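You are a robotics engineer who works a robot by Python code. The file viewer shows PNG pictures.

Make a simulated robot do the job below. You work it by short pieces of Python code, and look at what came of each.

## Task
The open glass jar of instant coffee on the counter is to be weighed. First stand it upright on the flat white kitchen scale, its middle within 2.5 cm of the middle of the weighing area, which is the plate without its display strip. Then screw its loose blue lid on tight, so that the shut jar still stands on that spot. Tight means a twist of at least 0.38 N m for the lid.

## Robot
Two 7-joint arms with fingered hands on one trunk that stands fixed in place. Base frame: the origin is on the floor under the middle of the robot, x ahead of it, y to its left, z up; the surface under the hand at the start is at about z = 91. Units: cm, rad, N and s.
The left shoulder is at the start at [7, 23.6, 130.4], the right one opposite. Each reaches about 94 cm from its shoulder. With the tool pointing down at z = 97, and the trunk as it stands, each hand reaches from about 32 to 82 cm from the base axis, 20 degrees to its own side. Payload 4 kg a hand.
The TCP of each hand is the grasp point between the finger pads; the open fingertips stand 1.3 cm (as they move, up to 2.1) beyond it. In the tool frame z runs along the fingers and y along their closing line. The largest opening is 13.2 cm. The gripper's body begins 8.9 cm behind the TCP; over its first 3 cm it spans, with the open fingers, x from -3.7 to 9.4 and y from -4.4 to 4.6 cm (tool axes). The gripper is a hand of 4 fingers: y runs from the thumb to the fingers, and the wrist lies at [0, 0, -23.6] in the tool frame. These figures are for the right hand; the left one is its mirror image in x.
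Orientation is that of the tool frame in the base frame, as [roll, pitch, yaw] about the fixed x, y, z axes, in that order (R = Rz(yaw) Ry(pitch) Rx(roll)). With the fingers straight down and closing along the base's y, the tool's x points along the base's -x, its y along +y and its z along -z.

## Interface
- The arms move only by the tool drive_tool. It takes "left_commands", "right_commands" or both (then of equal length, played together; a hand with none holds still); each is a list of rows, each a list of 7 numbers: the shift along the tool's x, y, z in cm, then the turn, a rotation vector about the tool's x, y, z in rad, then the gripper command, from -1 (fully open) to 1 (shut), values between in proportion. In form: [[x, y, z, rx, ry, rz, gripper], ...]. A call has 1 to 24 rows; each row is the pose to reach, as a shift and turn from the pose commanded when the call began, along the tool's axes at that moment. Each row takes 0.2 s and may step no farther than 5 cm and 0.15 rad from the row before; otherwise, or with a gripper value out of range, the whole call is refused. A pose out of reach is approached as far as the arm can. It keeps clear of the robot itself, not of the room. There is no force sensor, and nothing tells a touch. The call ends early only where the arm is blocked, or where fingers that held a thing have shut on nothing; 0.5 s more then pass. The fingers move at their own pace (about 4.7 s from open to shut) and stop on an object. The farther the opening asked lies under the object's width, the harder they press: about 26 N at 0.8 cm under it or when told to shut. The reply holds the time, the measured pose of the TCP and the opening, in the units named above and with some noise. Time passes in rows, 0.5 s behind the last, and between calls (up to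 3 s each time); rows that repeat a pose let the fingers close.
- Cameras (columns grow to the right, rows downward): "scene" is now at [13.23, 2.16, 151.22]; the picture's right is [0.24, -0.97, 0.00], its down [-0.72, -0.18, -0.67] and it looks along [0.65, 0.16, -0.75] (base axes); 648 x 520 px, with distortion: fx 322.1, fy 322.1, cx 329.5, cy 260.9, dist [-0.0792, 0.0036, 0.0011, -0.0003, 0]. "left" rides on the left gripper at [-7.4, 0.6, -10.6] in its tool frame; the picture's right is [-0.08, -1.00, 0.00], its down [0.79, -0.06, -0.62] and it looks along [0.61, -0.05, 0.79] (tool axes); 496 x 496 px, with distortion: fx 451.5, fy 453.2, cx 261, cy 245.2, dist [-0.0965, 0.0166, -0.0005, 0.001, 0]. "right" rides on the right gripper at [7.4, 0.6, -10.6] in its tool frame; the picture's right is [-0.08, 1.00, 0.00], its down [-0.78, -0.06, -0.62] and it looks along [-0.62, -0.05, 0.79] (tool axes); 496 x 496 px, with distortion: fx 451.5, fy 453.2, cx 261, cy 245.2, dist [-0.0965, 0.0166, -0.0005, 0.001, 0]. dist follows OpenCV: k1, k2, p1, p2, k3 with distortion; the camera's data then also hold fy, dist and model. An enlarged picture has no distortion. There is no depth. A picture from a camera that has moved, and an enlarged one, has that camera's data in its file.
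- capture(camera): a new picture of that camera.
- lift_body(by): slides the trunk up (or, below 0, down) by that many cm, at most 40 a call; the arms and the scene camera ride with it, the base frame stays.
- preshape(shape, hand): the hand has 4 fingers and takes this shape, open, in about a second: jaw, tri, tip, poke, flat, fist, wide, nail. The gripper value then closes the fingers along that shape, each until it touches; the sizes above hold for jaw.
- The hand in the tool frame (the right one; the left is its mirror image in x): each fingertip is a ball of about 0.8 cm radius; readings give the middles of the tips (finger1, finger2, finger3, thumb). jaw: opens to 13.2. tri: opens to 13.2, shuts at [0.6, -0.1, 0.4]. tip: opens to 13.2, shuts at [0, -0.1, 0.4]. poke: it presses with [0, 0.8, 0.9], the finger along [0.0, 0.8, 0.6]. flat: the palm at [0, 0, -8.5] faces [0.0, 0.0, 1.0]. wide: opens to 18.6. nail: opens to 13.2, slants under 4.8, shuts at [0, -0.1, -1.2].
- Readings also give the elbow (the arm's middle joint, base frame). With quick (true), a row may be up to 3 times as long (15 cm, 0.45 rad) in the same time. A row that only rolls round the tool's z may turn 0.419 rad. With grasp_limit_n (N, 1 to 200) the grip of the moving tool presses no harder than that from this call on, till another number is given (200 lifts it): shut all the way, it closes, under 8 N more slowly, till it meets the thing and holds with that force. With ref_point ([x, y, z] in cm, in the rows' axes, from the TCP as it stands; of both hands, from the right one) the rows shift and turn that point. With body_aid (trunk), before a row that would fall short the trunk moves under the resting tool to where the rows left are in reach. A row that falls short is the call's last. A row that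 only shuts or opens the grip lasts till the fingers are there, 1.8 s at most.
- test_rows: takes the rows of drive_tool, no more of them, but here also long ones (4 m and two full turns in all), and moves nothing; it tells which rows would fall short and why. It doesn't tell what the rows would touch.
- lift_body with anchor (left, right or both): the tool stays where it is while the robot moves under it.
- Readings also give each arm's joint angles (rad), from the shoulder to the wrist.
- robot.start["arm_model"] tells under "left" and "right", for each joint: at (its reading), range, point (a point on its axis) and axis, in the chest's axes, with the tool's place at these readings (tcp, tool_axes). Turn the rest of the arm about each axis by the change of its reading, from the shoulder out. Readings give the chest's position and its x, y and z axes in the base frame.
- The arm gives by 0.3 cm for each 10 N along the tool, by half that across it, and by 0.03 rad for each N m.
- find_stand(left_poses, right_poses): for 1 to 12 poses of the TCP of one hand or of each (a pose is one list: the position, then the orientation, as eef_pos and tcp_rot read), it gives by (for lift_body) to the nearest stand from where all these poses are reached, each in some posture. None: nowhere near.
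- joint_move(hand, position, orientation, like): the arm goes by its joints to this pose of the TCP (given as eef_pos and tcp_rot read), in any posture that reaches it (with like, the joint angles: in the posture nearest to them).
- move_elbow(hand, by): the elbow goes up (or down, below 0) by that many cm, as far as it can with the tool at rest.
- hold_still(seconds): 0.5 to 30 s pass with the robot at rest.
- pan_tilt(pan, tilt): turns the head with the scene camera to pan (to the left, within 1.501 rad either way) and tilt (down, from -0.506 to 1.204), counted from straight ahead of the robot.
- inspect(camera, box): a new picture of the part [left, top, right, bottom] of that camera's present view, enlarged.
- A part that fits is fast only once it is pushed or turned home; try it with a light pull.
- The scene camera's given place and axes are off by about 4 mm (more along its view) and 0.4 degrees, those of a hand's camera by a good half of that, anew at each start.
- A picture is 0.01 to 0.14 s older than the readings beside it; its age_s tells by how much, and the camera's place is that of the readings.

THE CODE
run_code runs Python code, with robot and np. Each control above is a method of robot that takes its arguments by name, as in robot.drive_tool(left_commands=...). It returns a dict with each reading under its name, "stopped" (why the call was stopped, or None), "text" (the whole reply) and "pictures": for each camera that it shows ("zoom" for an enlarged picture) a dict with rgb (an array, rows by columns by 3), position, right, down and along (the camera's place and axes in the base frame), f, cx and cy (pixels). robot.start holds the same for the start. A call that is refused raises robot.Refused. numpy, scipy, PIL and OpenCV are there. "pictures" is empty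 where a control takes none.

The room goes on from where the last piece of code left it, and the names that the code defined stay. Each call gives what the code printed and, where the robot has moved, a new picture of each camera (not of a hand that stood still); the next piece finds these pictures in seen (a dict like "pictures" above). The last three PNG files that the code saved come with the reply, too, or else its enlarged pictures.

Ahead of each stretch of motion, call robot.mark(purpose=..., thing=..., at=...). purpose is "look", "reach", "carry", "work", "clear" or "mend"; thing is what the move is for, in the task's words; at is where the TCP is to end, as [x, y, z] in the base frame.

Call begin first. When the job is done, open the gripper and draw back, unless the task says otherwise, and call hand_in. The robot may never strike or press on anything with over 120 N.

Request:
begin()

```text
The code runs in /workdir/runs/start0.
clock: 0.0
left_eef_pos: [47.63, 47.33, 129.98]
left_tcp_rot: [-3.141, -0.002, 3.141]
left_gripper_width: 13.19
left_shape: jaw
left_fingertips: [[-2.31, 7.43, 0.45], [-0.01, 7.42, 0.49], [2.27, 7.39, 0.51], [-0.01, -7.55, 0.41]]
left_joint angles: [-0.265, 2.557, 0.199, 1.471, -1.443, 0.953, -2.929]
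left_elbow: [17.73, 42.11, 158.22]
right_eef_pos: [55.9, 0.6, 130.13]
right_tcp_rot: [-3.14, -0.001, 3.141]
right_gripper_width: 13.19
right_shape: jaw
right_fingertips: [[2.28, 7.45, 0.55], [-0.03, 7.43, 0.54], [-2.3, 7.44, 0.48], [0.03, -7.53, 0.35]]
right_joint angles: [2.459, -0.171, -2.267, 1.031, -1.464, 1.155, 0.925]
right_elbow: [29.56, -15.12, 155.5]
trunk travel left (down, up): [-78.3, 15.7]
chest position: [0.43, 0.23, 130.38]
chest axes: [[1.0, 0.0, -0.0033], [0.0, 1.0, -0.0018], [0.0033, 0.0018, 1.0]]
head pan, tilt: [0.241, 0.84]
at 0 s; pictures: scene, right, left
```

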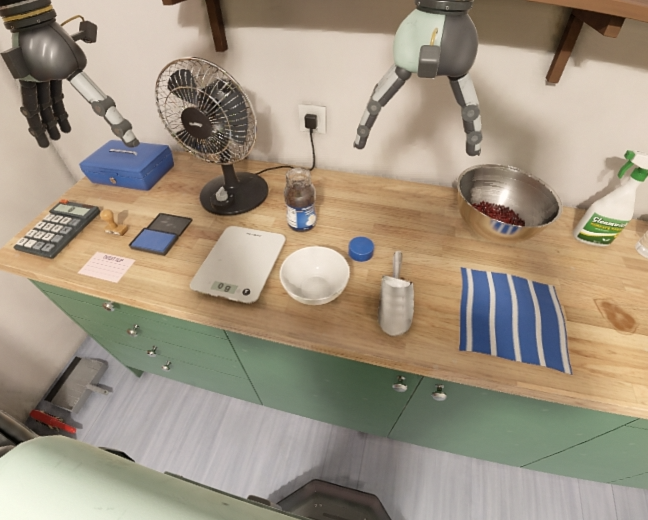

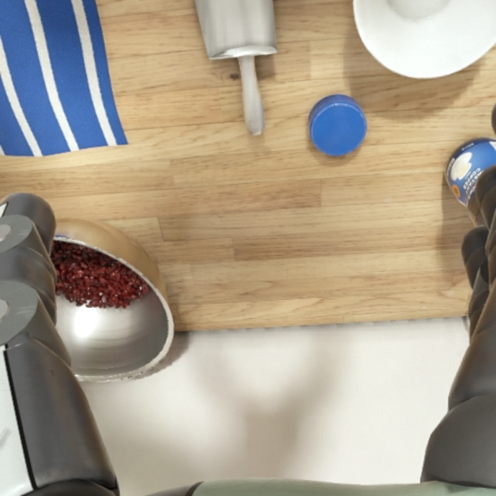

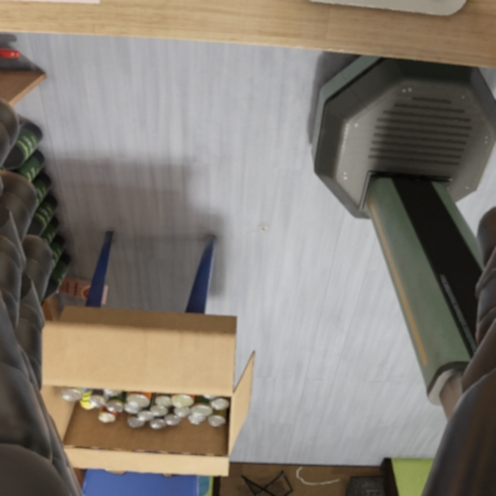

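```python
import json
print(robot.start.keys())
print(robot.start["arm_model"])
for k,v in robot.start["pictures"].items():
    print(k,{a:b for a,b in v.items() if a!='rgb'})
z1=robot.inspect(camera="scene",box=[260,155,390,275])
z2=robot.inspect(camera="scene",box=[180,205,300,315])
print({a:b for a,b in z1['pictures']['zoom'].items() if a!='rgb'})
print(z1['text'])
```

```text
dict_keys(['stopped', 'text', 'clock', 'left_eef_pos', 'left_tcp_rot', 'left_gripper_width', 'left_shape', 'left_fingertips', 'left_joint angles', 'left_elbow', 'right_eef_pos', 'right_tcp_rot', 'right_gripper_width', 'right_shape', 'right_fingertips', 'right_joint angles', 'right_elbow', 'trunk travel left (down, up)', 'chest position', 'chest axes', 'head pan, tilt', 'pictures', 'arm_model'])
{'left': {'at': [-0.26477, 2.55638, 0.19862, 1.47166, -1.44409, 0.95243, -2.92884], 'range': [[-1.15192, 2.96706], [-0.40143, 2.56563], [-2.56563, 2.56563], [0.03491, 2.51327], [-1.46608, 1.46608], [-2.00713, 2.00713], [-3.00197, 3.00197]], 'point': [[6.57, 16.0, 0.08], [6.57, 23.32, 0.09], [8.82, 29.06, 8.49], [17.12, 41.94, 27.63], [45.27, 40.66, 28.29], [46.65, 46.93, 23.77], [46.68, 46.94, 18.27]], 'axis': [[0.0, -1.0, -0.0018], [0.966, 0.0005, -0.2585], [-0.2155, -0.5509, -0.8063], [0.0506, 0.8182, -0.5726], [-0.1179, -0.5645, -0.817], [-0.9774, 0.2113, -0.005], [-0.0057, -0.0027, 1.0]], 'slides': [False, False, False, False, False, False, False], 'tcp': [46.78, 46.99, 0.13], 'tool_axes': [[-1.0, 0.0002, -0.0057], [0.0001, 1.0, 0.0027], [0.0057, 0.0027, -1.0]]}, 'right': {'at': [2.45865, -0.17174, -2.26631, 1.03079, -1.46468, 1.15611, 0.9259], 'range': [[-1.15192, 2.96706], [-0.40143, 2.56563], [-2.56563, 2.56563], [0.03491, 2.51327], [-1.46608, 1.46608], [-2.00713, 2.00713], [-3.00197, 3.00197]], 'point':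 [[6.57, -16.46, 0.02], [6.57, -23.78, 0.01], [13.02, -22.02, 8.0], [29.39, -15.52, 25.06], [49.3, 4.36, 26.88], [55.06, 0.05, 23.74], [55.08, 0.06, 18.24]], 'axis': [[0.0, -1.0, -0.0018], [0.7778, 0.0011, -0.6285], [0.6192, 0.1695, 0.7667], [-0.666, 0.6307, 0.3984], [0.3173, -0.2439, 0.9164], [0.6008, 0.7994, 0.0048], [0.0053, 0.002, -1.0]], 'slides': [False, False, False, False, False, False, False], 'tcp': [55.18, 0.1, 0.11], 'tool_axes': [[-1.0, -0.0004, -0.0053], [-0.0004, 1.0, 0.002], [0.0053, 0.002, -1.0]]}}
scene {'position': array([ 13.23,   2.16, 151.22]), 'right': array([ 2.381e-01, -9.712e-01,  9.000e-04]), 'down': array([-0.725 , -0.1784, -0.6653]), 'along': array([ 0.6463,  0.1577, -0.7466]), 'f': 322.1, 'cx': 329.5, 'cy': 260.9, 'fy': 322.1, 'dist': array([-0.0792,  0.0036,  0.0011, -0.0003,  0.    ]), 'model': 'radial', 'age_s': 0.049}
right {'position': array([ 48.53,   1.1 , 140.73]), 'right': array([ 0.077 ,  0.997 , -0.0029]), 'down': array([ 0.7862, -0.0589,  0.6152]), 'along': array([ 0.6132, -0.0497, -0.7884]), 'f': 451.5, 'cx': 261.0, 'cy': 245.2, 'fy': 453.2, 'dist': array([-0.0965,  0.0166, -0.0005,  0.001 ,  0.    ]), 'model': 'radial', 'age_s': 0.033}
left {'position': array([ 55.02,  48.05, 140.72]), 'right': array([ 7.640e-02, -9.971e-01, -2.000e-04]), 'down': array([-0.7838, -0.0602,  0.6181]), 'along': array([-0.6163, -0.047 , -0.7861]), 'f': 451.5, 'cx': 261.0, 'cy': 245.2, 'fy': 453.2, 'dist': array([-0.0965,  0.0166, -0.0005,  0.001 ,  0.    ]), 'model': 'radial', 'age_s': 0.047}
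{'position': array([ 13.23,   2.16, 151.22]), 'right': array([ 2.381e-01, -9.712e-01,  9.000e-04]), 'down': array([-0.725 , -0.1784, -0.6653]), 'along': array([ 0.6463,  0.1577, -0.7466]), 'f': 1378.1, 'cx': 343.4, 'cy': 459.3, 'age_s': 0.049}
4.28 times; it has an f, cx and cy of its own
at 0 s; pictures: 002_zoom.png, 003_zoom.png
```

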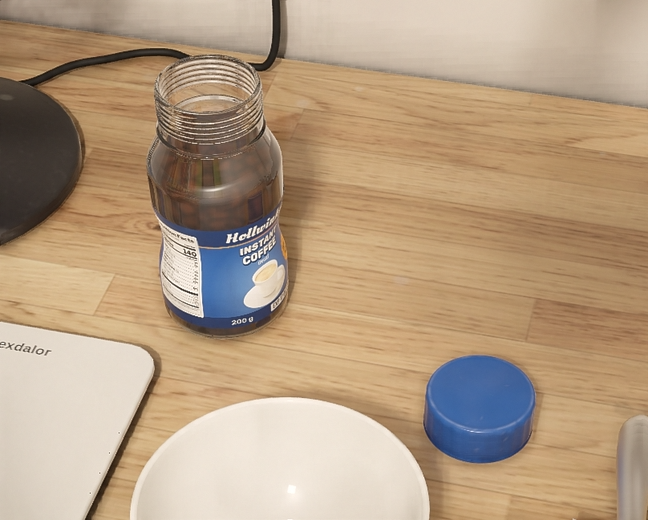

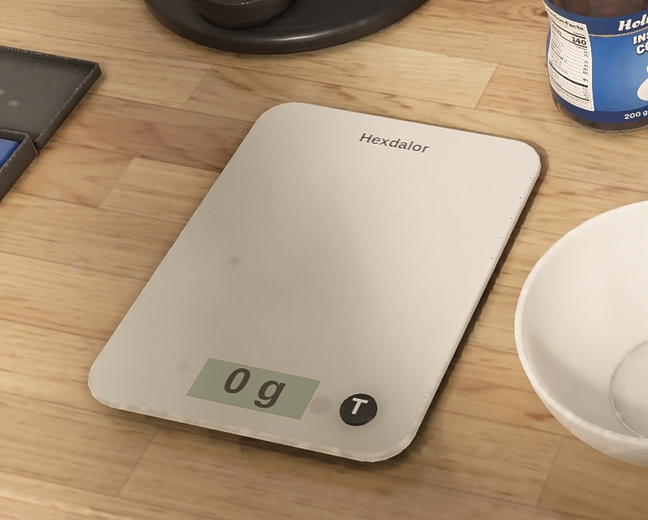

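```python
import cv2
from PIL import Image
from scipy.spatial.transform import Rotation as Rot
def ray(p,u,v):
    f=p['f'];fy=p.get('fy',f)
    if 'dist' in p and p['dist'] is not None:
        K=np.array([[f,0,p['cx']],[0,fy,p['cy']],[0,0,1.]])
        x,y=cv2.undistortPoints(np.array([[[u,v]]],float),K,np.array(p['dist'],float))[0,0]
    else:
        x,y=(u-p['cx'])/f,(v-p['cy'])/fy
    d=np.array(p['along'])+x*np.array(p['right'])+y*np.array(p['down'])
    return np.array(p['position'],float),d/np.linalg.norm(d)
def onz(p,u,v,z):
    o,d=ray(p,u,v);return o+d*(z-o[2])/d[2]
def proj(p,P):
    P=np.atleast_2d(np.array(P,float))-p['position']
    x=P@p['right']/(P@p['along']);y=P@p['down']/(P@p['along'])
    if 'dist' in p:
        k1,k2,p1,p2,k3=p['dist'];r2=x*x+y*y;s=1+k1*r2+k2*r2*r2
        x,y=x*s+2*p1*x*y+p2*(r2+2*x*x),y*s+p1*(r2+2*y*y)+2*p2*x*y
    return np.c_[p['f']*x+p['cx'],p.get('fy',p['f'])*y+p['cy']]
def tri(rs):
    A=np.zeros((3,3));b=np.zeros(3)
    for o,d in rs:
        M=np.eye(3)-np.outer(d,d);A+=M;b+=M@o
    P=np.linalg.solve(A,b)
    return P,[np.linalg.norm(np.cross(P-o,d)) for o,d in rs]
np.set_printoptions(precision=2,suppress=True)
Z1=z1['pictures']['zoom'];Z2=z2['pictures']['zoom']
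Z3=robot.inspect(camera="right",box=[290,80,385,175])['pictures']['zoom']
Z4=robot.inspect(camera="right",box=[396,110,496,250])['pictures']['zoom']
Z5=robot.inspect(camera="scene",box=[255,160,345,240])['pictures']['zoom']
```

```text
at 0 s; pictures: 004_zoom.png, 005_zoom.png, 006_zoom.png
```

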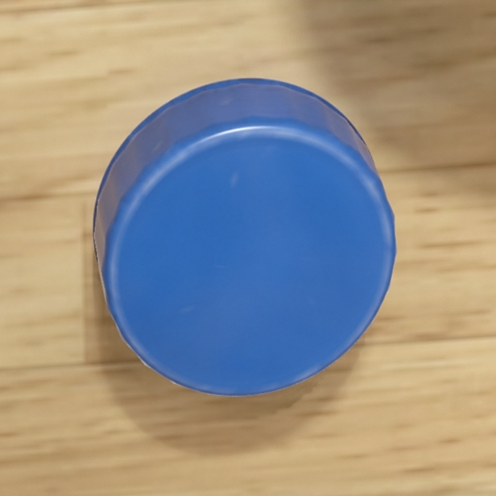

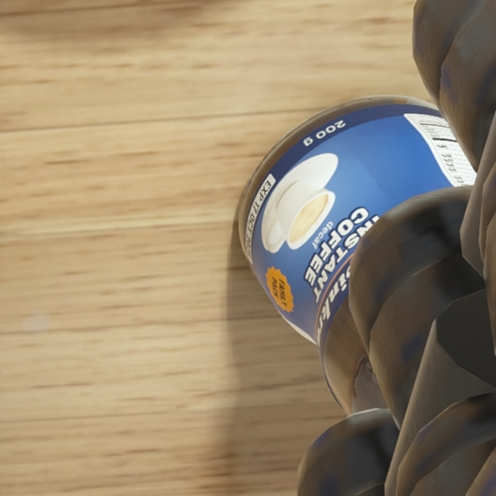

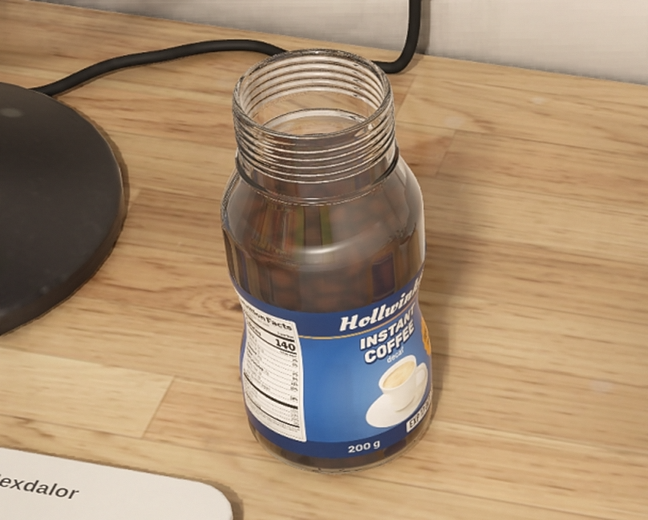

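```python
print('lid top',tri([ray(Z1,481,393),ray(Z3,250,259)]))
print('200g',tri([ray(Z5,364,446),ray(Z4,324,130)]))
print('spot',tri([ray(Z1,401,279),ray(Z4,34,323)]))
S=robot.start['pictures']['scene'];Rr=robot.start['pictures']['right'];Ll=robot.start['pictures']['left']
print('towel corner',tri([ray(S,460.5,267),ray(Rr,128,143)]))
from scipy.optimize import least_squares
def circ_res(p,pts,c,r,z):
    return [np.linalg.norm(onz(p,u,v,z)[:2]-c)-r for u,v in pts]
def fitc(obs,x0,z=None):
    def f(x):
        return np.concatenate([circ_res(p,pts,x[:2],x[2],x[3] if z is None else z) for p,pts in obs])
    s=least_squares(f,x0 if z is None else x0[:3]);return s.x,np.abs(s.fun).max()
print('lid top',fitc([(Z1,[(427,392),(440,366),(482,355),(520,366),(535,393)]),(Z3,[(104,275),(125,342),(180,384),(240,395),(310,377),(370,320),(395,245)])],[68,10,3,93]))
print('lid bot',fitc([(Z1,[(424,425),(440,451),(478,463),(515,454),(531,432)]),(Z3,[(94,228),(115,160),(165,104),(245,78),(310,93),(360,135)])],[68,10,3,91]))
print('jar bot',fitc([(Z5,[(250,438),(280,464),(335,474),(390,462),(425,435)]),(Z4,[(238,220),(258,165),(310,117),(380,96),(425,101)])],[68,25,3,91]))
for z in [103,104,105,106,107,108]:
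    print(z,fitc([(Z5,[(233,97),(255,63),(312,49),(370,62),(392,92),(370,126),(315,140),(255,128)])],[68,25,3,91],z))
for z in [91.5,92,92.5,93]:
    print(z,[onz(Z2,u,v,z) for u,v in [(275,99),(550,143),(403,467),(76,399)]])
Z6=robot.inspect(camera="left",box=[290,0,496,100])['pictures']['zoom']
Z7=robot.inspect(camera="scene",box=[130,40,330,240])['pictures']['zoom']
```

```text
lid top (array([69.11,  7.73, 94.6 ]), [np.float64(0.08086076614296106), np.float64(0.08086076614296123)])
200g (array([72.45, 22.94, 93.83]), [np.float64(0.05950012121565803), np.float64(0.05950012121565471)])
spot (array([80.04, 14.6 , 92.53]), [np.float64(0.055060264237717434), np.float64(0.055060264237722145)])
towel corner (array([ 70.16, -16.76,  91.97]), [np.float64(0.28773073723851517), np.float64(0.2877307372385163)])
lid top (array([69.16,  7.72,  3.08, 94.69]), np.float64(0.12006664189263683))
lid bot (array([69.5 ,  7.81,  3.16, 91.62]), np.float64(0.13477780646327275))
jar bot (array([-67695.23, -32258.53,  75064.37,     93.04]), np.float64(1.652664611756336))
103 (array([83.13, 27.88,  3.33]), np.float64(0.09005235240434395))
104 (array([81.68, 27.35,  3.26]), np.float64(0.08818482300598784))
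105 (array([80.23, 26.82,  3.2 ]), np.float64(0.08631729264404742))
106 (array([78.78, 26.28,  3.13]), np.float64(0.08444976187414399))
107 (array([77.33, 25.75,  3.06]), np.float64(0.08258223074327198))
108 (array([75.88, 25.22,  2.99]), np.float64(0.08071469889623684))
91.5 [array([71.06, 45.1 , 91.5 ]), array([71.38, 27.99, 91.5 ]), array([48.42, 27.59, 91.5 ]), array([48.31, 44.9 , 91.5 ])]
92 [array([70.58, 44.74, 92.  ]), array([70.89, 27.77, 92.  ]), array([48.12, 27.38, 92.  ]), array([48.02, 44.55, 92.  ])]
92.5 [array([70.09, 44.38, 92.5 ]), array([70.41, 27.55, 92.5 ]), array([47.83, 27.16, 92.5 ]), array([47.73, 44.19, 92.5 ])]
93 [array([69.61, 44.02, 93.  ]), array([69.92, 27.34, 93.  ]), array([47.53, 26.95, 93.  ]), array([47.43, 43.83, 93.  ])]
at 0 s; pictures: 007_zoom.png, 008_zoom.png
```

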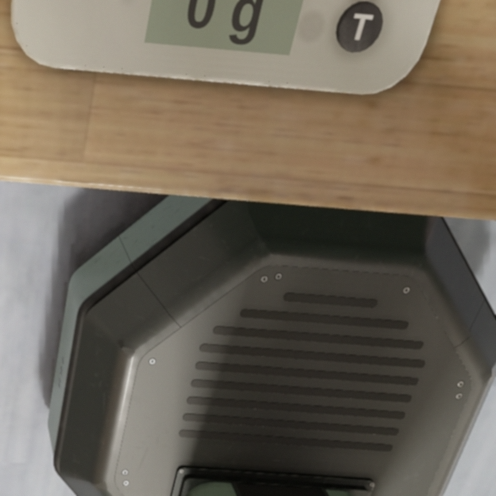

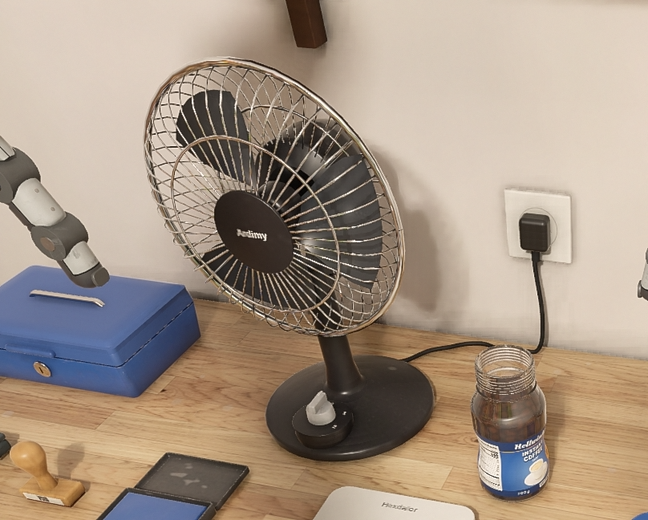

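```python
print('T',tri([ray(Z2,358.5,409),ray(Z6,360,27)]))
print('disp FL',tri([ray(Z2,187,394),ray(Z6,145,42)]))
print('disp FR',tri([ray(Z2,301,419),ray(Z6,291,54)]))
for z in [91,91.5,92]:
    print('jar bot',z,fitc([(Z5,[(250,438),(280,464),(335,474),(390,462),(425,435)])],[75,25,3,91],z),fitc([(Z4,[(238,220),(258,165),(310,117),(380,96),(425,101)])],[75,25,3,91],z))
    print('fan base',fitc([(Z7,[(266,418),(290,452),(335,462),(400,445),(436,400)])],[80,45,8,91],z))
    print('edge',onz(S,324,349,z),onz(S,100,295,z),onz(Z6,0,181,z),onz(Z6,495,218,z))
    print('back',onz(Rr,300,325,z),onz(S,400,180,z))
print('bowl',fitc([(S,[(279.5,275),(290,253),(318,246),(343,255),(349.5,272),(338,294),(312,302),(288,293)]),(Rr,[(353,5),(362,42),(390,69),(425,78),(470,66),(494,44)])],[58,16,8,97]))
Z8=robot.inspect(camera="scene",box=[270,225,430,345])['pictures']['zoom']
Z9=robot.inspect(camera="scene",box=[0,120,220,300])['pictures']['zoom']
Z10=robot.inspect(camera="scene",box=[330,0,520,170])['pictures']['zoom']
```

```text
T (array([50.12, 30.37, 92.97]), [np.float64(0.05371298768858338), np.float64(0.053712987688561246)])
disp FL (array([48.96, 38.88, 92.92]), [np.float64(0.10229238046504559), np.float64(0.10229238046504376)])
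disp FR (array([48.95, 32.84, 92.89]), [np.float64(0.05612131427929839), np.float64(0.05612131427931489)])
jar bot 91 (array([77.48, 25.81,  4.21]), np.float64(0.03712008142834211)) (array([76.67, 25.78,  3.97]), np.float64(0.026440190739047242))
fan base (array([85.69, 50.32, 10.8 ]), np.float64(0.11913829179171032))
edge [41.92 10.28 91.  ] [41.81 65.36 91.  ] [42.64 44.06 91.  ] [42.79 20.81 91.  ]
back [104.03   3.02  91.  ] [105.28   0.94  91.  ]
jar bot 91.5 (array([76.94, 25.62,  4.17]), np.float64(0.0368118779981943)) (array([76.39, 25.53,  3.93]), np.float64(0.026174353327156563))
fan base (array([85.09, 49.92, 10.71]), np.float64(0.11814909716706445))
edge [41.69 10.21 91.5 ] [41.57 64.83 91.5 ] [42.77 44.1  91.5 ] [42.91 21.08 91.5 ]
back [103.48   3.    91.5 ] [104.51   0.95  91.5 ]
jar bot 92 (array([76.41, 25.42,  4.14]), np.float64(0.03650367424476375)) (array([76.11, 25.28,  3.89]), np.float64(0.025908516215366717))
fan base (array([84.49, 49.52, 10.62]), np.float64(0.11715988623684481))
edge [41.45 10.14 92.  ] [41.33 64.31 92.  ] [42.89 44.14 92.  ] [43.03 21.36 92.  ]
back [102.92   2.98  92.  ] [103.75   0.96  92.  ]
bowl (array([55.05, 15.64,  7.62, 98.66]), np.float64(0.2156769287599154))
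at 0 s; pictures: 009_zoom.png, 010_zoom.png, 011_zoom.png
```

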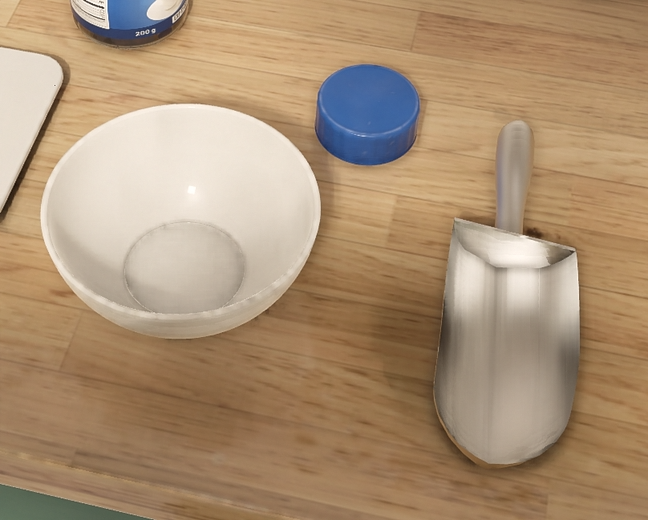

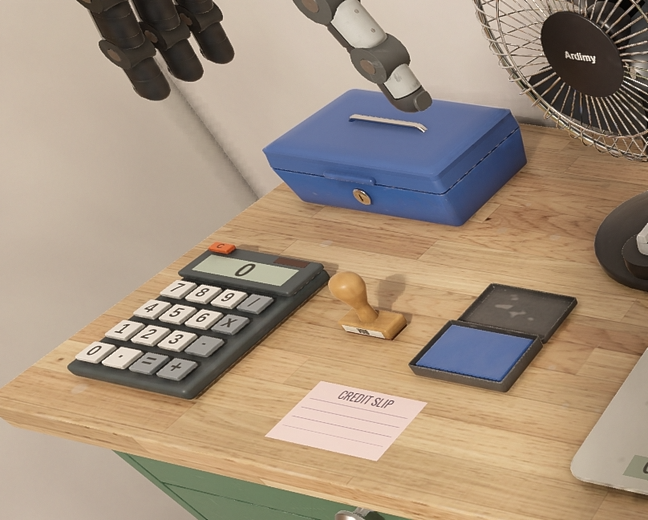

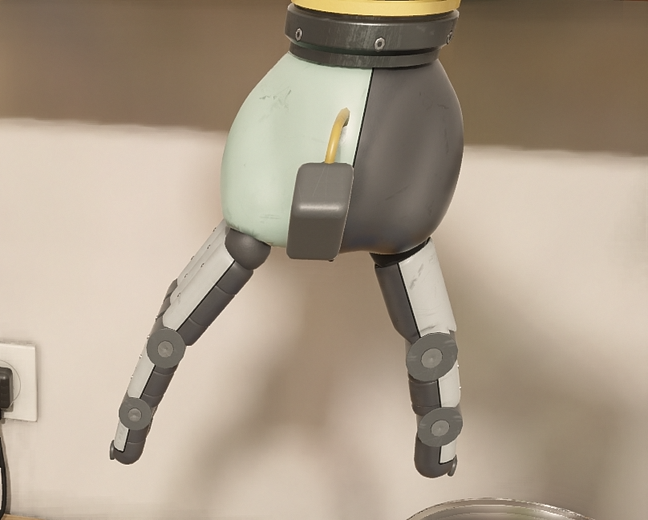

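```python
def sil(p,u,v,c):
    o,d=ray(p,u,v); t=((np.array(c)-o[:2])@d[:2])/(d[:2]@d[:2]); P=o+t*d
    return np.linalg.norm(P[:2]-c),P[2]
def draw(p,circles=(),pts=(),name='o.png',sc=1):
    im=np.ascontiguousarray(cv2.resize(p['rgb'],None,fx=sc,fy=sc,interpolation=cv2.INTER_CUBIC))
    for (x,y,z,r) in circles:
        a=np.linspace(0,2*np.pi,72)
        uv=(proj(p,np.c_[x+r*np.cos(a),y+r*np.sin(a),z+0*a])+.5)*sc-.5
        for u,v in uv: cv2.circle(im,(int(round(u)),int(round(v))),1,(255,0,0),-1)
    for P in pts:
        u,v=(proj(p,P)[0]+.5)*sc-.5; cv2.drawMarker(im,(int(round(u)),int(round(v))),(0,255,0),cv2.MARKER_CROSS,12,1)
    Image.fromarray(im).save(name)
c=(76.94,25.62)
draw(Z5,[(*c,92.3,4.2),(*c,94.5,4.2),(*c,98,3.75),(*c,101.8,4.15),(*c,104.5,3.15),(*c,107.3,3.04)],name='jar.png',sc=2)
AM=robot.start['arm_model']
def fk(h,q,chest=None,full=False):
    m=AM[h];T=np.eye(4);pts=[]
    for i in range(7):
        a=np.array(m['axis'][i]);a=a/np.linalg.norm(a);p=np.array(m['point'][i])
        pts.append(T[:3,:3]@p+T[:3,3])
        R=Rot.from_rotvec(a*(q[i]-m['at'][i])).as_matrix();M=np.eye(4);M[:3,:3]=R;M[:3,3]=p-R@p;T=T@M
    P=T[:3,:3]@np.array(m['tcp'])+T[:3,3];R=T[:3,:3]@np.array(m['tool_axes']).T
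    C=np.array(robot.start['chest position'] if chest is None else chest)
    if full: return P+C,R,np.array(pts)+C
    return P+C,R
def ik(h,P,R,q0,chest=None,w=0.02,margin=0.03):
    lo,hi=np.array(AM[h]['range']).T;lo=lo+margin;hi=hi-margin
    def f(q):
        p,r=fk(h,q,chest);return np.r_[p-P,30*Rot.from_matrix(r@R.T).as_rotvec(),w*(q-q0)]
    s=least_squares(f,np.clip(q0,lo+1e-4,hi-1e-4),bounds=(lo,hi));return s.x,np.linalg.norm(s.fun[:6])
def Rside(yaw,pitch):
    y,p=np.radians([yaw,pitch]);z=np.array([np.cos(y)*np.cos(p),np.sin(y)*np.cos(p),-np.sin(p)]);yy=np.array([np.sin(y),-np.cos(y),0]);return np.c_[np.cross(yy,z),yy,z]
def Rdown(a):
    return Rot.from_euler('z',np.radians(a)).as_matrix()@np.diag([-1.,1,-1])
def eul(R): return list(Rot.from_matrix(R).as_euler('xyz'))
def pose(r,h): return np.array(r[h+'_eef_pos']),Rot.from_euler('xyz',r[h+'_tcp_rot']).as_matrix()
for yaw in [45,55,60,65,70,80]:
    r=robot.find_stand(right_poses=[[76.7,25.6,98]+eul(Rside(yaw,12))]);print(yaw,r['text'])
for yaw in [15,25,35,45]:
    r=robot.find_stand(right_poses=[[61.2,35.6,99.7]+eul(Rside(yaw,12))]);print(yaw,r['text'])
print(robot.find_stand(left_poses=[[69.2,7.7,93.5]+eul(Rdown(0)),[61.2,35.6,109]+eul(Rdown(0))])['text'])
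print(robot.find_stand(right_poses=[[61.2,35.6,109]+eul(Rdown(0))])['text'])
P,R=pose(robot.start,'right');draw(Z10,pts=[P+R@np.array(t) for t in robot.start['right_fingertips']]+[P+R@np.array([7.4,.6,-10.6])],name='h.png')
P,R=pose(robot.start,'left');draw(Z9,pts=[P+R@np.array(t) for t in robot.start['left_fingertips']],name='h2.png')
```

```text
45 by: -20.0
55 by: -20.0
60 by: -20.0
65 by: -20.0
70 by: None
80 by: None
15 by: None
25 by: -20.0
35 by: -20.0
45 by: -20.0
by: -10.0
by: None
at 0 s; pictures: scene, jar.png, h.png, h2.png
```

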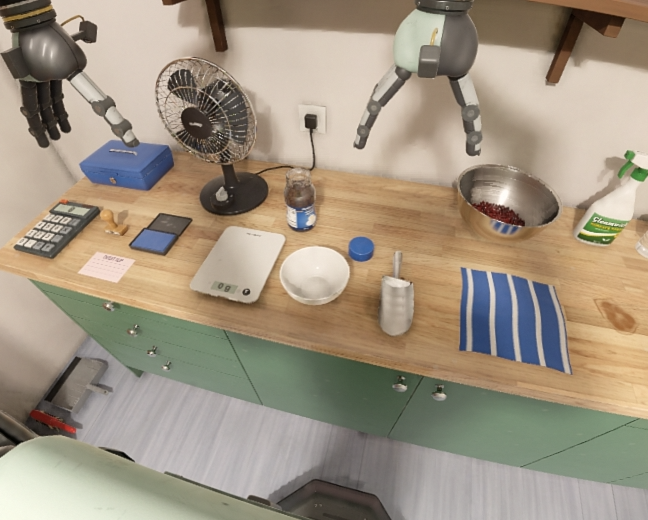

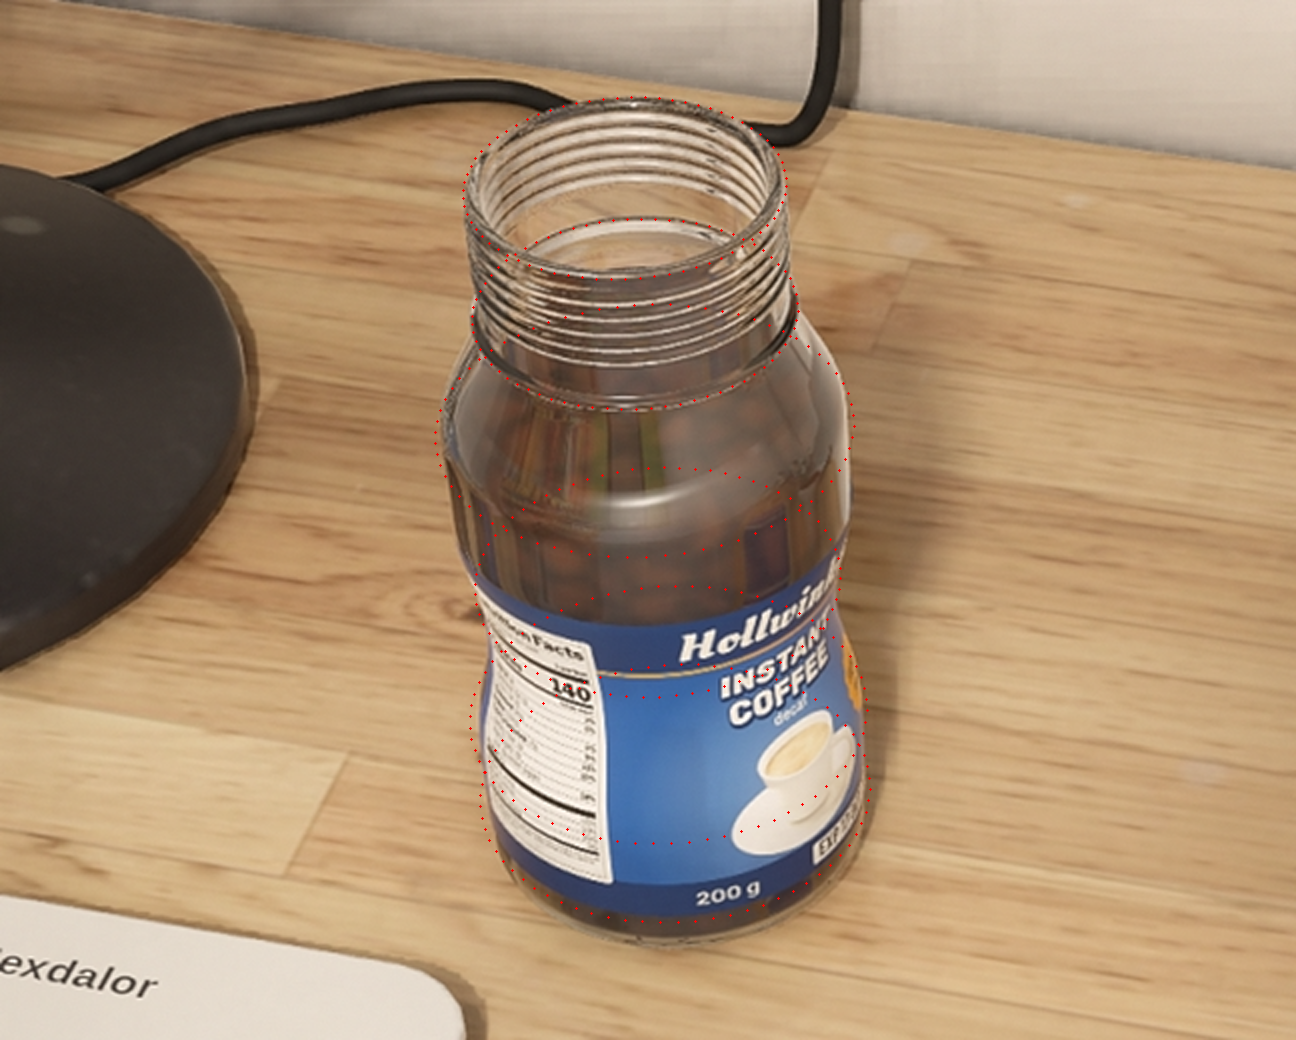

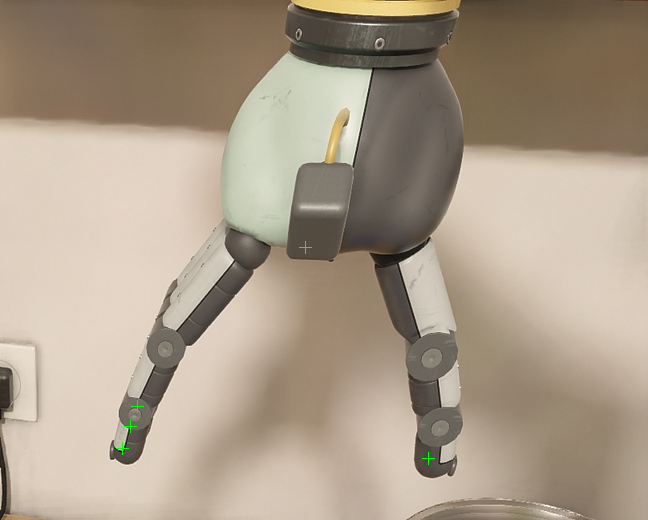

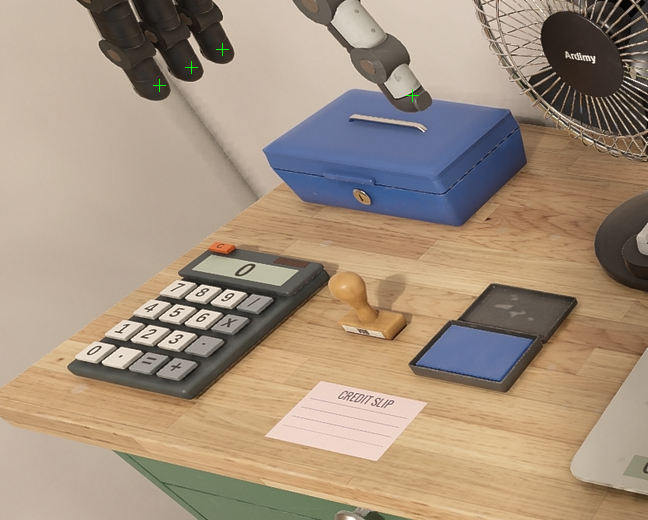

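```python
C0=np.array(robot.start['chest position'])
qR=np.array(robot.start['right_joint angles']);qL=np.array(robot.start['left_joint angles'])
print(fk('right',qR)[0],fk('left',qL)[0])
rng=np.random.default_rng(0)
def sols(h,P,R,dz,n=14):
    lo,hi=np.array(AM[h]['range']).T;out=[]
    for i in range(n):
        q0=(qR if h=='right' else qL) if i==0 else rng.uniform(lo,hi)
        q,e=ik(h,np.array(P),R,q0,C0+[0,0,dz])
        if e<0.15: out.append((q,fk(h,q,C0+[0,0,dz],True)[2]))
    return out
for dz in [-14,-20]:
  for nm,h,P,R in [('jar55','right',[76.7,25.6,98],Rside(55,12)),('jar62','right',[76.7,25.6,98],Rside(62,12)),('sc35','right',[61.2,35.6,99.7],Rside(35,12)),('sc45','right',[61.2,35.6,99.7],Rside(45,12)),('lid','left',[69.2,7.7,93.5],Rdown(0)),('top','left',[61.2,35.6,113],Rdown(0))]:
    print(dz,nm)
    for q,pts in sols(h,P,R,dz)[:6]: print('   ',q,'elb',pts[3],'p5',pts[4])
```

```text
[ 55.66   0.27 130.51] [ 47.25  47.19 130.54]
-14 jar55
    [ 1.13 -0.04 -1.08  0.94 -0.33 -0.1   2.5 ] elb [ 38.92 -19.25 102.99] p5 [ 59.5   -0.02 104.1 ]
    [ 1.73 -0.19 -2.54  0.93  0.41 -0.15 -2.4 ] elb [ 40.73 -15.14 119.3 ] p5 [ 59.9    0.09 105.33]
    [ 1.51 -0.02 -1.94  0.96  0.12 -0.03 -2.97] elb [ 41.55 -19.91 113.29] p5 [ 59.22   0.26 104.59]
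    [ 1.51 -0.02 -1.94  0.96  0.12 -0.03 -2.97] elb [ 41.55 -19.91 113.29] p5 [ 59.22   0.26 104.59]
    [ 1.51 -0.02 -1.94  0.96  0.12 -0.03 -2.97] elb [ 41.55 -19.91 113.29] p5 [ 59.22   0.26 104.59]
    [ 0.94 -0.2  -0.57  0.91 -0.52 -0.27  2.  ] elb [ 35.89 -14.86  98.88] p5 [ 59.7   -0.23 102.62]
-14 jar62
    [ 1.17 -0.07 -1.04  0.8  -0.45  0.08  2.43] elb [ 39.38 -18.27 104.56] p5 [ 61.86  -1.25 104.97]
    [ 1.5  -0.04 -1.97  0.85  0.16  0.18 -2.97] elb [ 41.43 -19.2  112.88] p5 [ 61.05  -0.87 104.29]
    [ 0.97 -0.37 -0.05  0.69 -0.74 -0.42  1.53] elb [ 35.5  -10.78 100.86] p5 [ 62.13  -1.53 101.3 ]
    [ 1.36 -0.01 -1.57  0.85 -0.11  0.19  2.94] elb [ 40.93 -19.99 109.14] p5 [ 61.07  -0.74 104.82]
    [ 1.53 -0.05 -2.04  0.84  0.21  0.17 -2.9 ] elb [ 41.44 -18.86 113.52] p5 [ 61.12  -0.93 104.22]
    [ 1.5  -0.04 -1.96  0.85  0.16  0.18 -2.97] elb [ 41.43 -19.21 112.86] p5 [ 61.05  -0.86 104.3 ]
-14 sc35
    [ 0.96 -0.25 -1.36  1.34  0.33 -0.89  2.33] elb [ 34.41 -11.88  98.25] p5 [ 39.95  15.59 101.34]
    [ 0.7  -0.37 -1.11  1.32  0.44 -0.77  1.85] elb [28.38 -8.28 93.44] p5 [ 37.73  17.33 100.62]
    [ 0.7  -0.37 -1.11  1.32  0.44 -0.77  1.85] elb [28.38 -8.28 93.44] p5 [ 37.73  17.33 100.62]
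    [ 1.03 -0.23 -1.41  1.34  0.29 -0.91  2.46] elb [ 35.63 -12.47  99.83] p5 [ 40.48  15.23 101.8 ]
    [ 0.7  -0.37 -1.11  1.32  0.44 -0.77  1.85] elb [28.38 -8.28 93.44] p5 [ 37.73  17.33 100.62]
    [ 0.92 -0.27 -1.32  1.33  0.35 -0.87  2.25] elb [ 33.59 -11.44  97.33] p5 [ 39.6   15.84 101.11]
-14 sc45
    [ 0.99 -0.16 -1.29  1.39  0.05 -0.73  2.48] elb [ 35.81 -15.08  98.65] p5 [ 43.26  11.82 102.67]
    [ 0.59 -0.37 -0.88  1.38  0.09 -0.7   1.77] elb [26.33 -8.65 91.47] p5 [ 40.7   13.65 101.02]
    [ 1.05 -0.14 -1.36  1.39  0.04 -0.73  2.58] elb [ 36.85 -15.57 100.21] p5 [ 43.56  11.67 103.08]
    [ 0.59 -0.37 -0.88  1.38  0.09 -0.7   1.77] elb [26.33 -8.65 91.47] p5 [ 40.7   13.65 101.02]
    [ 1.94 -0.37 -2.27  1.38 -0.08 -0.71 -2.21] elb [ 37.11  -8.72 125.89] p5 [ 43.51  13.6  109.9 ]
    [ 1.91 -0.35 -2.24  1.38 -0.08 -0.71 -2.25] elb [ 37.55  -9.27 125.3 ] p5 [ 43.63  13.45 109.76]
-14 lid
    [ 1.86 -0.31  2.5   0.53  1.37  0.86 -0.18] elb [ 39.99  14.78 123.63] p5 [ 68.12  13.54 122.27]
-14 top
    [ 2.46  0.    2.54  1.17  1.11  1.16 -0.99] elb [ 30.86  25.44 141.85] p5 [ 55.18  39.54 139.76]
    [ 2.36 -0.01  2.38  1.04  1.44  1.05 -0.75] elb [ 32.97  25.19 139.7 ] p5 [ 56.56  40.58 140.55]
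-20 jar55
    [ 1.23 -0.02 -1.1   1.01 -0.38 -0.14  2.62] elb [ 40.2  -20.11 100.24] p5 [ 59.82  -0.22 103.98]
    [ 1.   -0.21 -0.52  0.97 -0.58 -0.37  2.06] elb [ 36.89 -14.61  94.78] p5 [ 60.15  -0.4  101.96]
    [ 0.92 -0.37 -0.19  0.96 -0.62 -0.54  1.73] elb [ 34.51 -10.35  93.49] p5 [ 59.72   0.24 100.38]
    [ 0.92 -0.37 -0.19  0.96 -0.62 -0.54  1.73] elb [ 34.51 -10.35  93.49] p5 [ 59.72   0.24 100.38]
    [ 0.97 -0.26 -0.42  0.96 -0.6  -0.43  1.96] elb [ 36.17 -13.33  94.21] p5 [ 60.08  -0.28 101.47]
    [ 1.59  0.02 -1.85  1.04  0.01 -0.04 -2.97] elb [ 41.8  -21.14 110.31] p5 [ 59.29   0.22 104.6 ]
-20 jar62
    [ 1.26 -0.04 -1.06  0.87 -0.49  0.04  2.55] elb [ 40.45 -19.26 101.46] p5 [ 62.05  -1.44 104.71]
    [ 1.02 -0.37 -0.06  0.77 -0.78 -0.49  1.66] elb [ 36.28 -10.73  96.42] p5 [ 62.61  -1.62 100.72]
    [ 1.6  -0.   -1.9   0.93  0.07  0.17 -2.95] elb [ 41.74 -20.47 110.38] p5 [ 61.14  -0.94 104.29]
    [ 1.12 -0.18 -0.58  0.81 -0.69 -0.18  2.12] elb [ 38.7  -15.66  98.16] p5 [ 62.82  -2.04 103.38]
    [ 1.8  -0.17 -2.54  0.87  0.49  0.04 -2.35] elb [ 40.62 -15.92 115.69] p5 [ 62.04  -1.52 104.35]
    [ 1.59 -0.   -1.88  0.93  0.06  0.17 -2.97] elb [ 41.75 -20.55 110.15] p5 [ 61.14  -0.93 104.32]
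-20 sc35
    [ 1.1  -0.25 -1.31  1.39  0.15 -0.99  2.5 ] elb [ 36.72 -12.13  96.13] p5 [ 41.19  15.15 101.66]
    [ 1.08 -0.25 -1.3   1.39  0.17 -0.99  2.46] elb [ 36.39 -11.93  95.63] p5 [ 41.03  15.26 101.46]
    [ 0.83 -0.37 -1.1   1.38  0.38 -0.91  1.94] elb [31.15 -8.3  90.37] p5 [38.73 17.12 99.93]
    [ 1.07 -0.25 -1.29  1.39  0.18 -0.99  2.45] elb [ 36.31 -11.88  95.51] p5 [ 41.    15.29 101.41]
    [ 0.83 -0.37 -1.1   1.38  0.38 -0.91  1.94] elb [31.15 -8.3  90.37] p5 [38.73 17.12 99.93]
    [ 0.83 -0.37 -1.1   1.38  0.38 -0.91  1.94] elb [31.15 -8.3  90.37] p5 [38.73 17.12 99.93]
-20 sc45
    [ 1.11 -0.16 -1.24  1.43 -0.1  -0.81  2.63] elb [ 37.79 -15.05  96.39] p5 [ 44.21  11.6  103.02]
    [ 1.82 -0.2  -1.94  1.43 -0.2  -0.69 -2.52] elb [ 39.66 -13.75 117.72] p5 [ 44.01  12.62 108.72]
    [ 1.14 -0.15 -1.28  1.43 -0.11 -0.81  2.69] elb [ 38.28 -15.35  97.32] p5 [ 44.34  11.53 103.31]
    [ 0.72 -0.37 -0.88  1.43  0.04 -0.82  1.9 ] elb [29.26 -8.65 88.05] p5 [ 41.67  13.46 100.38]
    [ 0.82 -0.3  -0.97  1.43 -0.   -0.83  2.09] elb [ 31.89 -10.77  89.56] p5 [ 42.48  12.8  100.83]
    [ 1.32 -0.12 -1.44  1.43 -0.15 -0.78  2.97] elb [ 40.17 -16.3  102.39] p5 [ 44.74  11.41 104.86]
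-20 lid
-20 top
at 0 s; pictures: none, as the robot has not moved
```

```python
def ikfix(h,P,R,q0,j,val,dz,margin=0.0,free7=True):
    lo,hi=np.array(AM[h]['range']).T.copy();lo=lo+margin;hi=hi-margin
    if free7: lo[6]=-10;hi[6]=10
    def f(q):
        p,r=fk(h,q,C0+[0,0,dz]);return np.r_[p-P,30*Rot.from_matrix(r@R.T).as_rotvec(),10*(q[j]-val)]
    s=least_squares(f,np.clip(q0,lo+1e-4,hi-1e-4),bounds=(lo,hi),max_nfev=60);return s.x,np.linalg.norm(s.fun)
for dz in [-5,-9,-12]:
  for nm,P in [('lid',[69.2,7.7,93.5]),('lidup',[69.2,7.7,101]),('mid',[60,20,112]),('top',[61.2,35.6,114]),('on',[61.2,35.6,108])]:
    print(dz,nm)
    for v in [-1.6,-1.9,-2.2,-2.5]:
        q,e=ikfix('left',np.array(P),Rdown(0),np.array([2.2,.1,v,1,-1.3,1.1,0]),2,v,dz)
        if e<0.1: print('   ',q,fk('left',q,C0+[0,0,dz],True)[2][3])
    for v in [2.5,2.3]:
        q,e=ikfix('left',np.array(P),Rdown(0),qL,1,v,dz)
        if e<0.1: print('  B',q,fk('left',q,C0+[0,0,dz],True)[2][3])
```

```text
-5 lid
    [ 1.66 -0.16 -2.2   0.43 -1.36  0.62 -2.5 ] [ 40.91  15.47 126.6 ]
    [ 1.82 -0.11 -2.5   0.81 -0.95  0.81 -2.08] [ 40.89  17.96 131.52]
-5 lidup
    [ 1.94 -0.12 -2.5   0.81 -1.03  0.92 -2.13] [ 39.85  17.64 135.61]
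-5 mid
    [ 2.24  0.38 -2.2   1.39 -1.35  0.66 -2.26] [ 34.14  34.18 144.63]
    [ 2.39  0.28 -2.5   1.48 -1.01  0.83 -2.08] [ 31.88  31.42 148.62]
-5 top
    [ 2.33  0.49 -2.5   1.23 -1.35  0.78 -2.63] [ 31.45  38.35 145.47]
-5 on
    [ 2.13  0.63 -2.2   1.25 -1.46  0.51 -2.64] [ 32.94  42.03 139.69]
    [ 2.27  0.55 -2.5   1.33 -1.21  0.68 -2.51] [ 31.99  40.08 143.33]
  B [-1.02  2.5   0.95  1.25 -1.47  0.5  -2.64] [ 32.94  42.12 139.56]
-9 lid
    [ 1.71 -0.18 -2.2   0.4  -1.43  0.66 -2.56] [ 40.66  14.9  124.44]
    [ 1.89 -0.11 -2.5   0.83 -0.98  0.86 -2.09] [ 40.37  17.96 129.95]
-9 lidup
    [ 1.97 -0.15 -2.5   0.73 -1.15  0.99 -2.25] [ 39.33  16.58 132.55]
-9 mid
    [ 2.29  0.35 -2.2   1.32 -1.44  0.73 -2.34] [ 33.46  32.93 142.17]
    [ 2.44  0.26 -2.5   1.42 -1.08  0.92 -2.16] [ 30.91  30.45 145.92]
-9 top
    [ 2.35  0.44 -2.5   1.12 -1.47  0.84 -2.76] [ 31.57  36.64 142.48]
-9 on
    [ 2.31  0.52 -2.5   1.27 -1.3   0.75 -2.58] [ 31.56  39.02 140.82]
-12 lid
    [ 1.93 -0.11 -2.5   0.81 -1.03  0.91 -2.13] [ 39.92  17.71 128.4 ]
-12 lidup
-12 mid
    [ 2.46  0.23 -2.5   1.35 -1.16  0.98 -2.23] [ 30.39  29.48 143.66]
-12 top
-12 on
    [ 2.34  0.48 -2.5   1.21 -1.37  0.79 -2.66] [ 31.43  37.97 138.76]
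at 0 s; pictures: none, as the robot has not moved
```

```python
rimpts=[(225,58),(170,78),(146,140),(155,215),(200,285),(260,325),(325,336),(380,312),(403,250),(385,175),(335,108),(280,72)]
stem=onz(Z7,345,385,95);print('stem',stem)
def ff(x):
    c=x[:3];n=np.array([np.cos(x[3])*np.cos(x[4]),np.sin(x[3])*np.cos(x[4]),np.sin(x[4])]);out=[]
    for u,v in rimpts:
        o,d=ray(Z7,u,v);P=o+d*((c-o)@n)/(d@n);out.append(np.linalg.norm(P-c)-x[5])
    out.append(0.3*((c-stem)[0]*n[1]-(c-stem)[1]*n[0]));return out
s=least_squares(ff,[80,48,118,3.14,0,14]);print(s.x,np.abs(s.fun).max())
for dz in [-8,-10,-12]:
    for v in [-1.0,-1.3,-1.6]:
        q,e=ikfix('right',np.array([76.7,25.6,98]),Rside(60,10),np.array([1.2,-.05,v,.7,-.3,.15,2.6]),2,v,dz);print(dz,q,round(e,2),fk('right',q,C0+[0,0,dz],True)[2][3:5].ravel())
for yaw in [40,50,60]:
    for v in [-1.3,-1.6]:
        q,e=ikfix('right',np.array([61.2,35.6,99.7]),Rside(yaw,10),np.array([1.2,-.05,v,1.3,0,-.6,2.6]),2,v,-3);print(yaw,q,round(e,2),fk('right',q,C0+[0,0,-3],True)[2][3:6].ravel())
for nm,P in [('lid',[69.2,7.7,93.5]),('lidup',[69.2,7.7,101]),('lidup',[67,10,108]),('top',[61.2,35.6,114]),('on',[61.2,35.6,108])]:
    for v in [-2.2,-2.35,-2.5]:
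        q,e=ikfix('left',np.array(P),Rdown(0),np.array([2.2,.1,v,1,-1.3,1.1,0]),2,v,-3)
        print(nm,q,round(e,2))
```

```text
stem [84.9  49.95 95.  ]
[ 79.94  49.45 118.16   3.23   0.08  12.92] 0.3012679194076249
-8 [ 1.06 -0.12 -1.    0.71 -0.36  0.14  2.29] 0.0 [ 37.68 -16.72 107.27  60.69  -0.7  104.27]
-8 [ 1.14 -0.07 -1.3   0.74 -0.18  0.2   2.58] 0.0 [ 38.73 -17.96 109.03  60.23  -0.35 104.24]
-8 [ 1.24 -0.06 -1.6   0.75  0.02  0.21  2.88] 0.0 [ 39.64 -18.35 111.23  59.95  -0.24 103.87]
-10 [ 1.08 -0.1  -1.    0.76 -0.38  0.1   2.32] 0.0 [ 38.04 -17.41 105.71  60.81  -0.86 104.03]
-10 [ 1.17 -0.05 -1.3   0.79 -0.2   0.16  2.61] 0.0 [ 39.17 -18.74 107.79  60.37  -0.52 104.08]
-10 [ 1.27 -0.04 -1.6   0.8  -0.    0.18  2.9 ] 0.0 [ 40.11 -19.17 110.32  60.1   -0.4  103.78]
-12 [ 1.1  -0.08 -1.    0.81 -0.39  0.07  2.36] 0.0 [ 38.42 -17.97 104.3   60.92  -0.99 103.84]
-12 [ 1.2  -0.03 -1.3   0.84 -0.21  0.13  2.64] 0.0 [ 39.58 -19.38 106.65  60.49  -0.66 103.95]
-12 [ 1.31 -0.02 -1.6   0.85 -0.02  0.16  2.93] 0.0 [ 40.51 -19.84 109.45  60.23  -0.53 103.71]
40 [ 0.71 -0.25 -1.3   1.17  0.37 -0.51  2.13] 0.0 [ 29.21 -12.   103.1   39.08  14.38 101.82  43.38  20.64 103.8 ]
40 [ 0.94 -0.2  -1.6   1.17  0.39 -0.62  2.53] 0.0 [ 34.06 -13.42 107.86  40.6   13.45 102.33  43.38  20.64 103.81]
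50 [ 0.79 -0.16 -1.3   1.21  0.14 -0.39  2.29] 0.0 [ 31.77 -15.13 104.32  42.92  10.73 102.83  46.25  17.77 103.81]
50 [ 1.01 -0.12 -1.6   1.2   0.23 -0.44  2.64] 0.0 [ 35.84 -16.1  109.24  43.83  10.31 103.43  46.25  17.77 103.81]
60 [ 0.87 -0.11 -1.3   1.17 -0.04 -0.21  2.39] 0.0 [ 33.86 -16.86 106.16  46.75   8.12 104.03  49.57  15.44 103.81]
60 [ 1.06 -0.08 -1.6   1.17  0.11 -0.22  2.7 ] 0.0 [ 37.05 -17.56 110.72  47.09   8.02 104.41  49.57  15.44 103.81]
lid [ 1.61 -0.18 -2.2   0.37 -1.35  0.6  -2.53] 0.02
lid [ 1.7  -0.12 -2.35  0.64 -1.14  0.71 -2.28] 0.0
lid [ 1.78 -0.11 -2.5   0.78 -0.94  0.79 -2.08] 0.0
lidup [ 1.74 -0.18 -2.2   0.41 -1.45  0.67 -2.57] 0.12
lidup [ 1.83 -0.12 -2.35  0.66 -1.24  0.79 -2.33] 0.0
lidup [ 1.91 -0.11 -2.5   0.82 -1.    0.89 -2.11] 0.0
lidup [ 1.97  0.01 -2.2   0.85 -1.38  0.71 -2.37] 0.0
lidup [ 2.04  0.   -2.35  0.95 -1.21  0.83 -2.23] 0.0
lidup [ 2.11 -0.02 -2.5   1.05 -0.98  0.92 -2.06] 0.0
top [ 2.22  0.6  -2.27  1.24 -1.47  0.59 -2.65] 0.86
top [ 2.25  0.56 -2.35  1.23 -1.43  0.65 -2.65] 0.0
top [ 2.31  0.52 -2.5   1.27 -1.3   0.75 -2.58] 0.0
on [ 2.1   0.65 -2.2   1.28 -1.42  0.48 -2.61] 0.0
on [ 2.17  0.61 -2.35  1.32 -1.31  0.57 -2.55] 0.0
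on [ 2.24  0.56 -2.5   1.36 -1.18  0.65 -2.48] 0.0
at 0 s; pictures: none, as the robot has not moved
```

```python
from scipy.interpolate import CubicSpline
CMD={h:list(pose(robot.start,h)) for h in ['left','right']};G={'left':-1.,'right':-1.}
last=robot.start
def show(r,hs=('left','right')):
    global last;last=r
    print('t',r['clock'],'stopped',r['stopped'],'chest',r['chest position'])
    for h in hs:
        print(h,r[h+'_eef_pos'],r[h+'_tcp_rot'],'w',r[h+'_gripper_width'],'q',r[h+'_joint angles'],'elb',r[h+'_elbow'])
        P,R=pose(r,h);print('   err',P-CMD[h][0],np.round(Rot.from_matrix(R@CMD[h][1].T).as_rotvec(),4).tolist(),'tips',r[h+'_fingertips'])
def torows(h,poses):
    P0,R0=CMD[h];rows=[];prev=np.zeros(3)
    for P,R,g in poses:
        rv=Rot.from_matrix(R0.T@R).as_rotvec();n=np.linalg.norm(rv)
        if n>1e-6:
            cands=[rv+k*2*np.pi*rv/n for k in (-1,0,1)];rv=min(cands,key=lambda c:np.linalg.norm(c-prev))
        prev=rv;rows.append([float(v) for v in np.r_[R0.T@(P-P0),rv,g]])
    return rows
def ease(n,a=0.2):
    t=np.linspace(0,1,n+1)[1:];v=1/(1-a)
    return np.where(t<a,v*t*t/(2*a),np.where(t>1-a,1-v*(1-t)**2/(2*a),v*(t-a/2)))
def bez(pts,s):
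    pts=np.array(pts,float);T=np.linspace(0,1,200);C=[]
    for t in T:
        p=pts
        while len(p)>1:p=p[:-1]*(1-t)+p[1:]*t
        C.append(p[0])
    C=np.array(C);L=np.r_[0,np.cumsum(np.linalg.norm(np.diff(C,axis=0),axis=1))]
    if L[-1]<1e-9: return np.tile(C[0],(len(s),1))
    return np.c_[[np.interp(s*L[-1],L,C[:,i]) for i in range(3)]].T
def path(h,pts,R1=None,n=12,g=None,a=0.2,rv=None):
    P0,R0=CMD[h];s=ease(n,a);Ps=bez([P0]+list(pts),s)
    if rv is None: rv=np.zeros(3) if R1 is None else Rot.from_matrix(R1@R0.T).as_rotvec()
    return [(Ps[i],Rot.from_rotvec(rv*s[i]).as_matrix()@R0,G[h] if g is None else g) for i in range(n)]
def test(**k): print(robot.test_rows(**{h+'_commands':torows(h,p) for h,p in k.items()})['text'])
def drive(left=None,right=None,**kw):
    k={h:p for h,p in (('left',left),('right',right)) if p}
    r=robot.drive_tool(**{h+'_commands':torows(h,p) for h,p in k.items()},**kw)
    for h,p in k.items(): CMD[h]=[p[-1][0].copy(),p[-1][1].copy()];G[h]=p[-1][2]
    show(r);return r
def lift(by,**kw):
    z0=last['chest position'][2];r=robot.lift_body(by=by,**kw)
    for h in CMD:
        if kw.get('anchor') not in (h,'both'): CMD[h][0]=CMD[h][0]+[0,0,r['chest position'][2]-z0]
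    show(r);return r
JAR=np.array([76.7,25.6,98.]);RJ=Rside(60,10)
robot.mark(purpose="reach",thing="glass jar of instant coffee",at=JAR.tolist())
r=lift(-8)
pre=JAR-10*RJ[:,2]+[0,0,2]
p=path('right',[[64,6,110],pre],RJ,n=22)
test(right=p+[(JAR,RJ,-1)])
```

```text
t 1.6 stopped None chest [0.35, 0.15, 122.56]
left [47.65, 47.39, 121.98] [-3.139, -0.002, 3.141] w 13.19 q [-0.267, 2.557, 0.197, 1.47, -1.443, 0.955, -2.93] elb [17.75, 42.25, 150.34]
   err [ 0.02  0.06 -0.18] [-0.002, 0.0, 0.0] tips [[-2.31, 7.43, 0.45], [-0.01, 7.42, 0.49], [2.27, 7.39, 0.51], [-0.01, -7.55, 0.41]]
right [55.96, 0.41, 122.24] [-3.14, -0.001, 3.141] w 13.19 q [2.459, -0.175, -2.267, 1.026, -1.471, 1.157, 0.92] elb [29.45, -15.4, 147.52]
   err [ 0.06 -0.19 -0.07] [0.0, 0.0, 0.0] tips [[2.28, 7.45, 0.55], [-0.03, 7.43, 0.54], [-2.3, 7.44, 0.48], [0.03, -7.53, 0.35]]
every row is in reach
right fingertips at the last pose, as now bent (base frame): [[83.5, 22.5, 100.1], [83.3, 22.2, 97.8], [83.1, 21.8, 95.5], [70.3, 29.5, 97.8]]
at 2 s; pictures: scene, right, left
```

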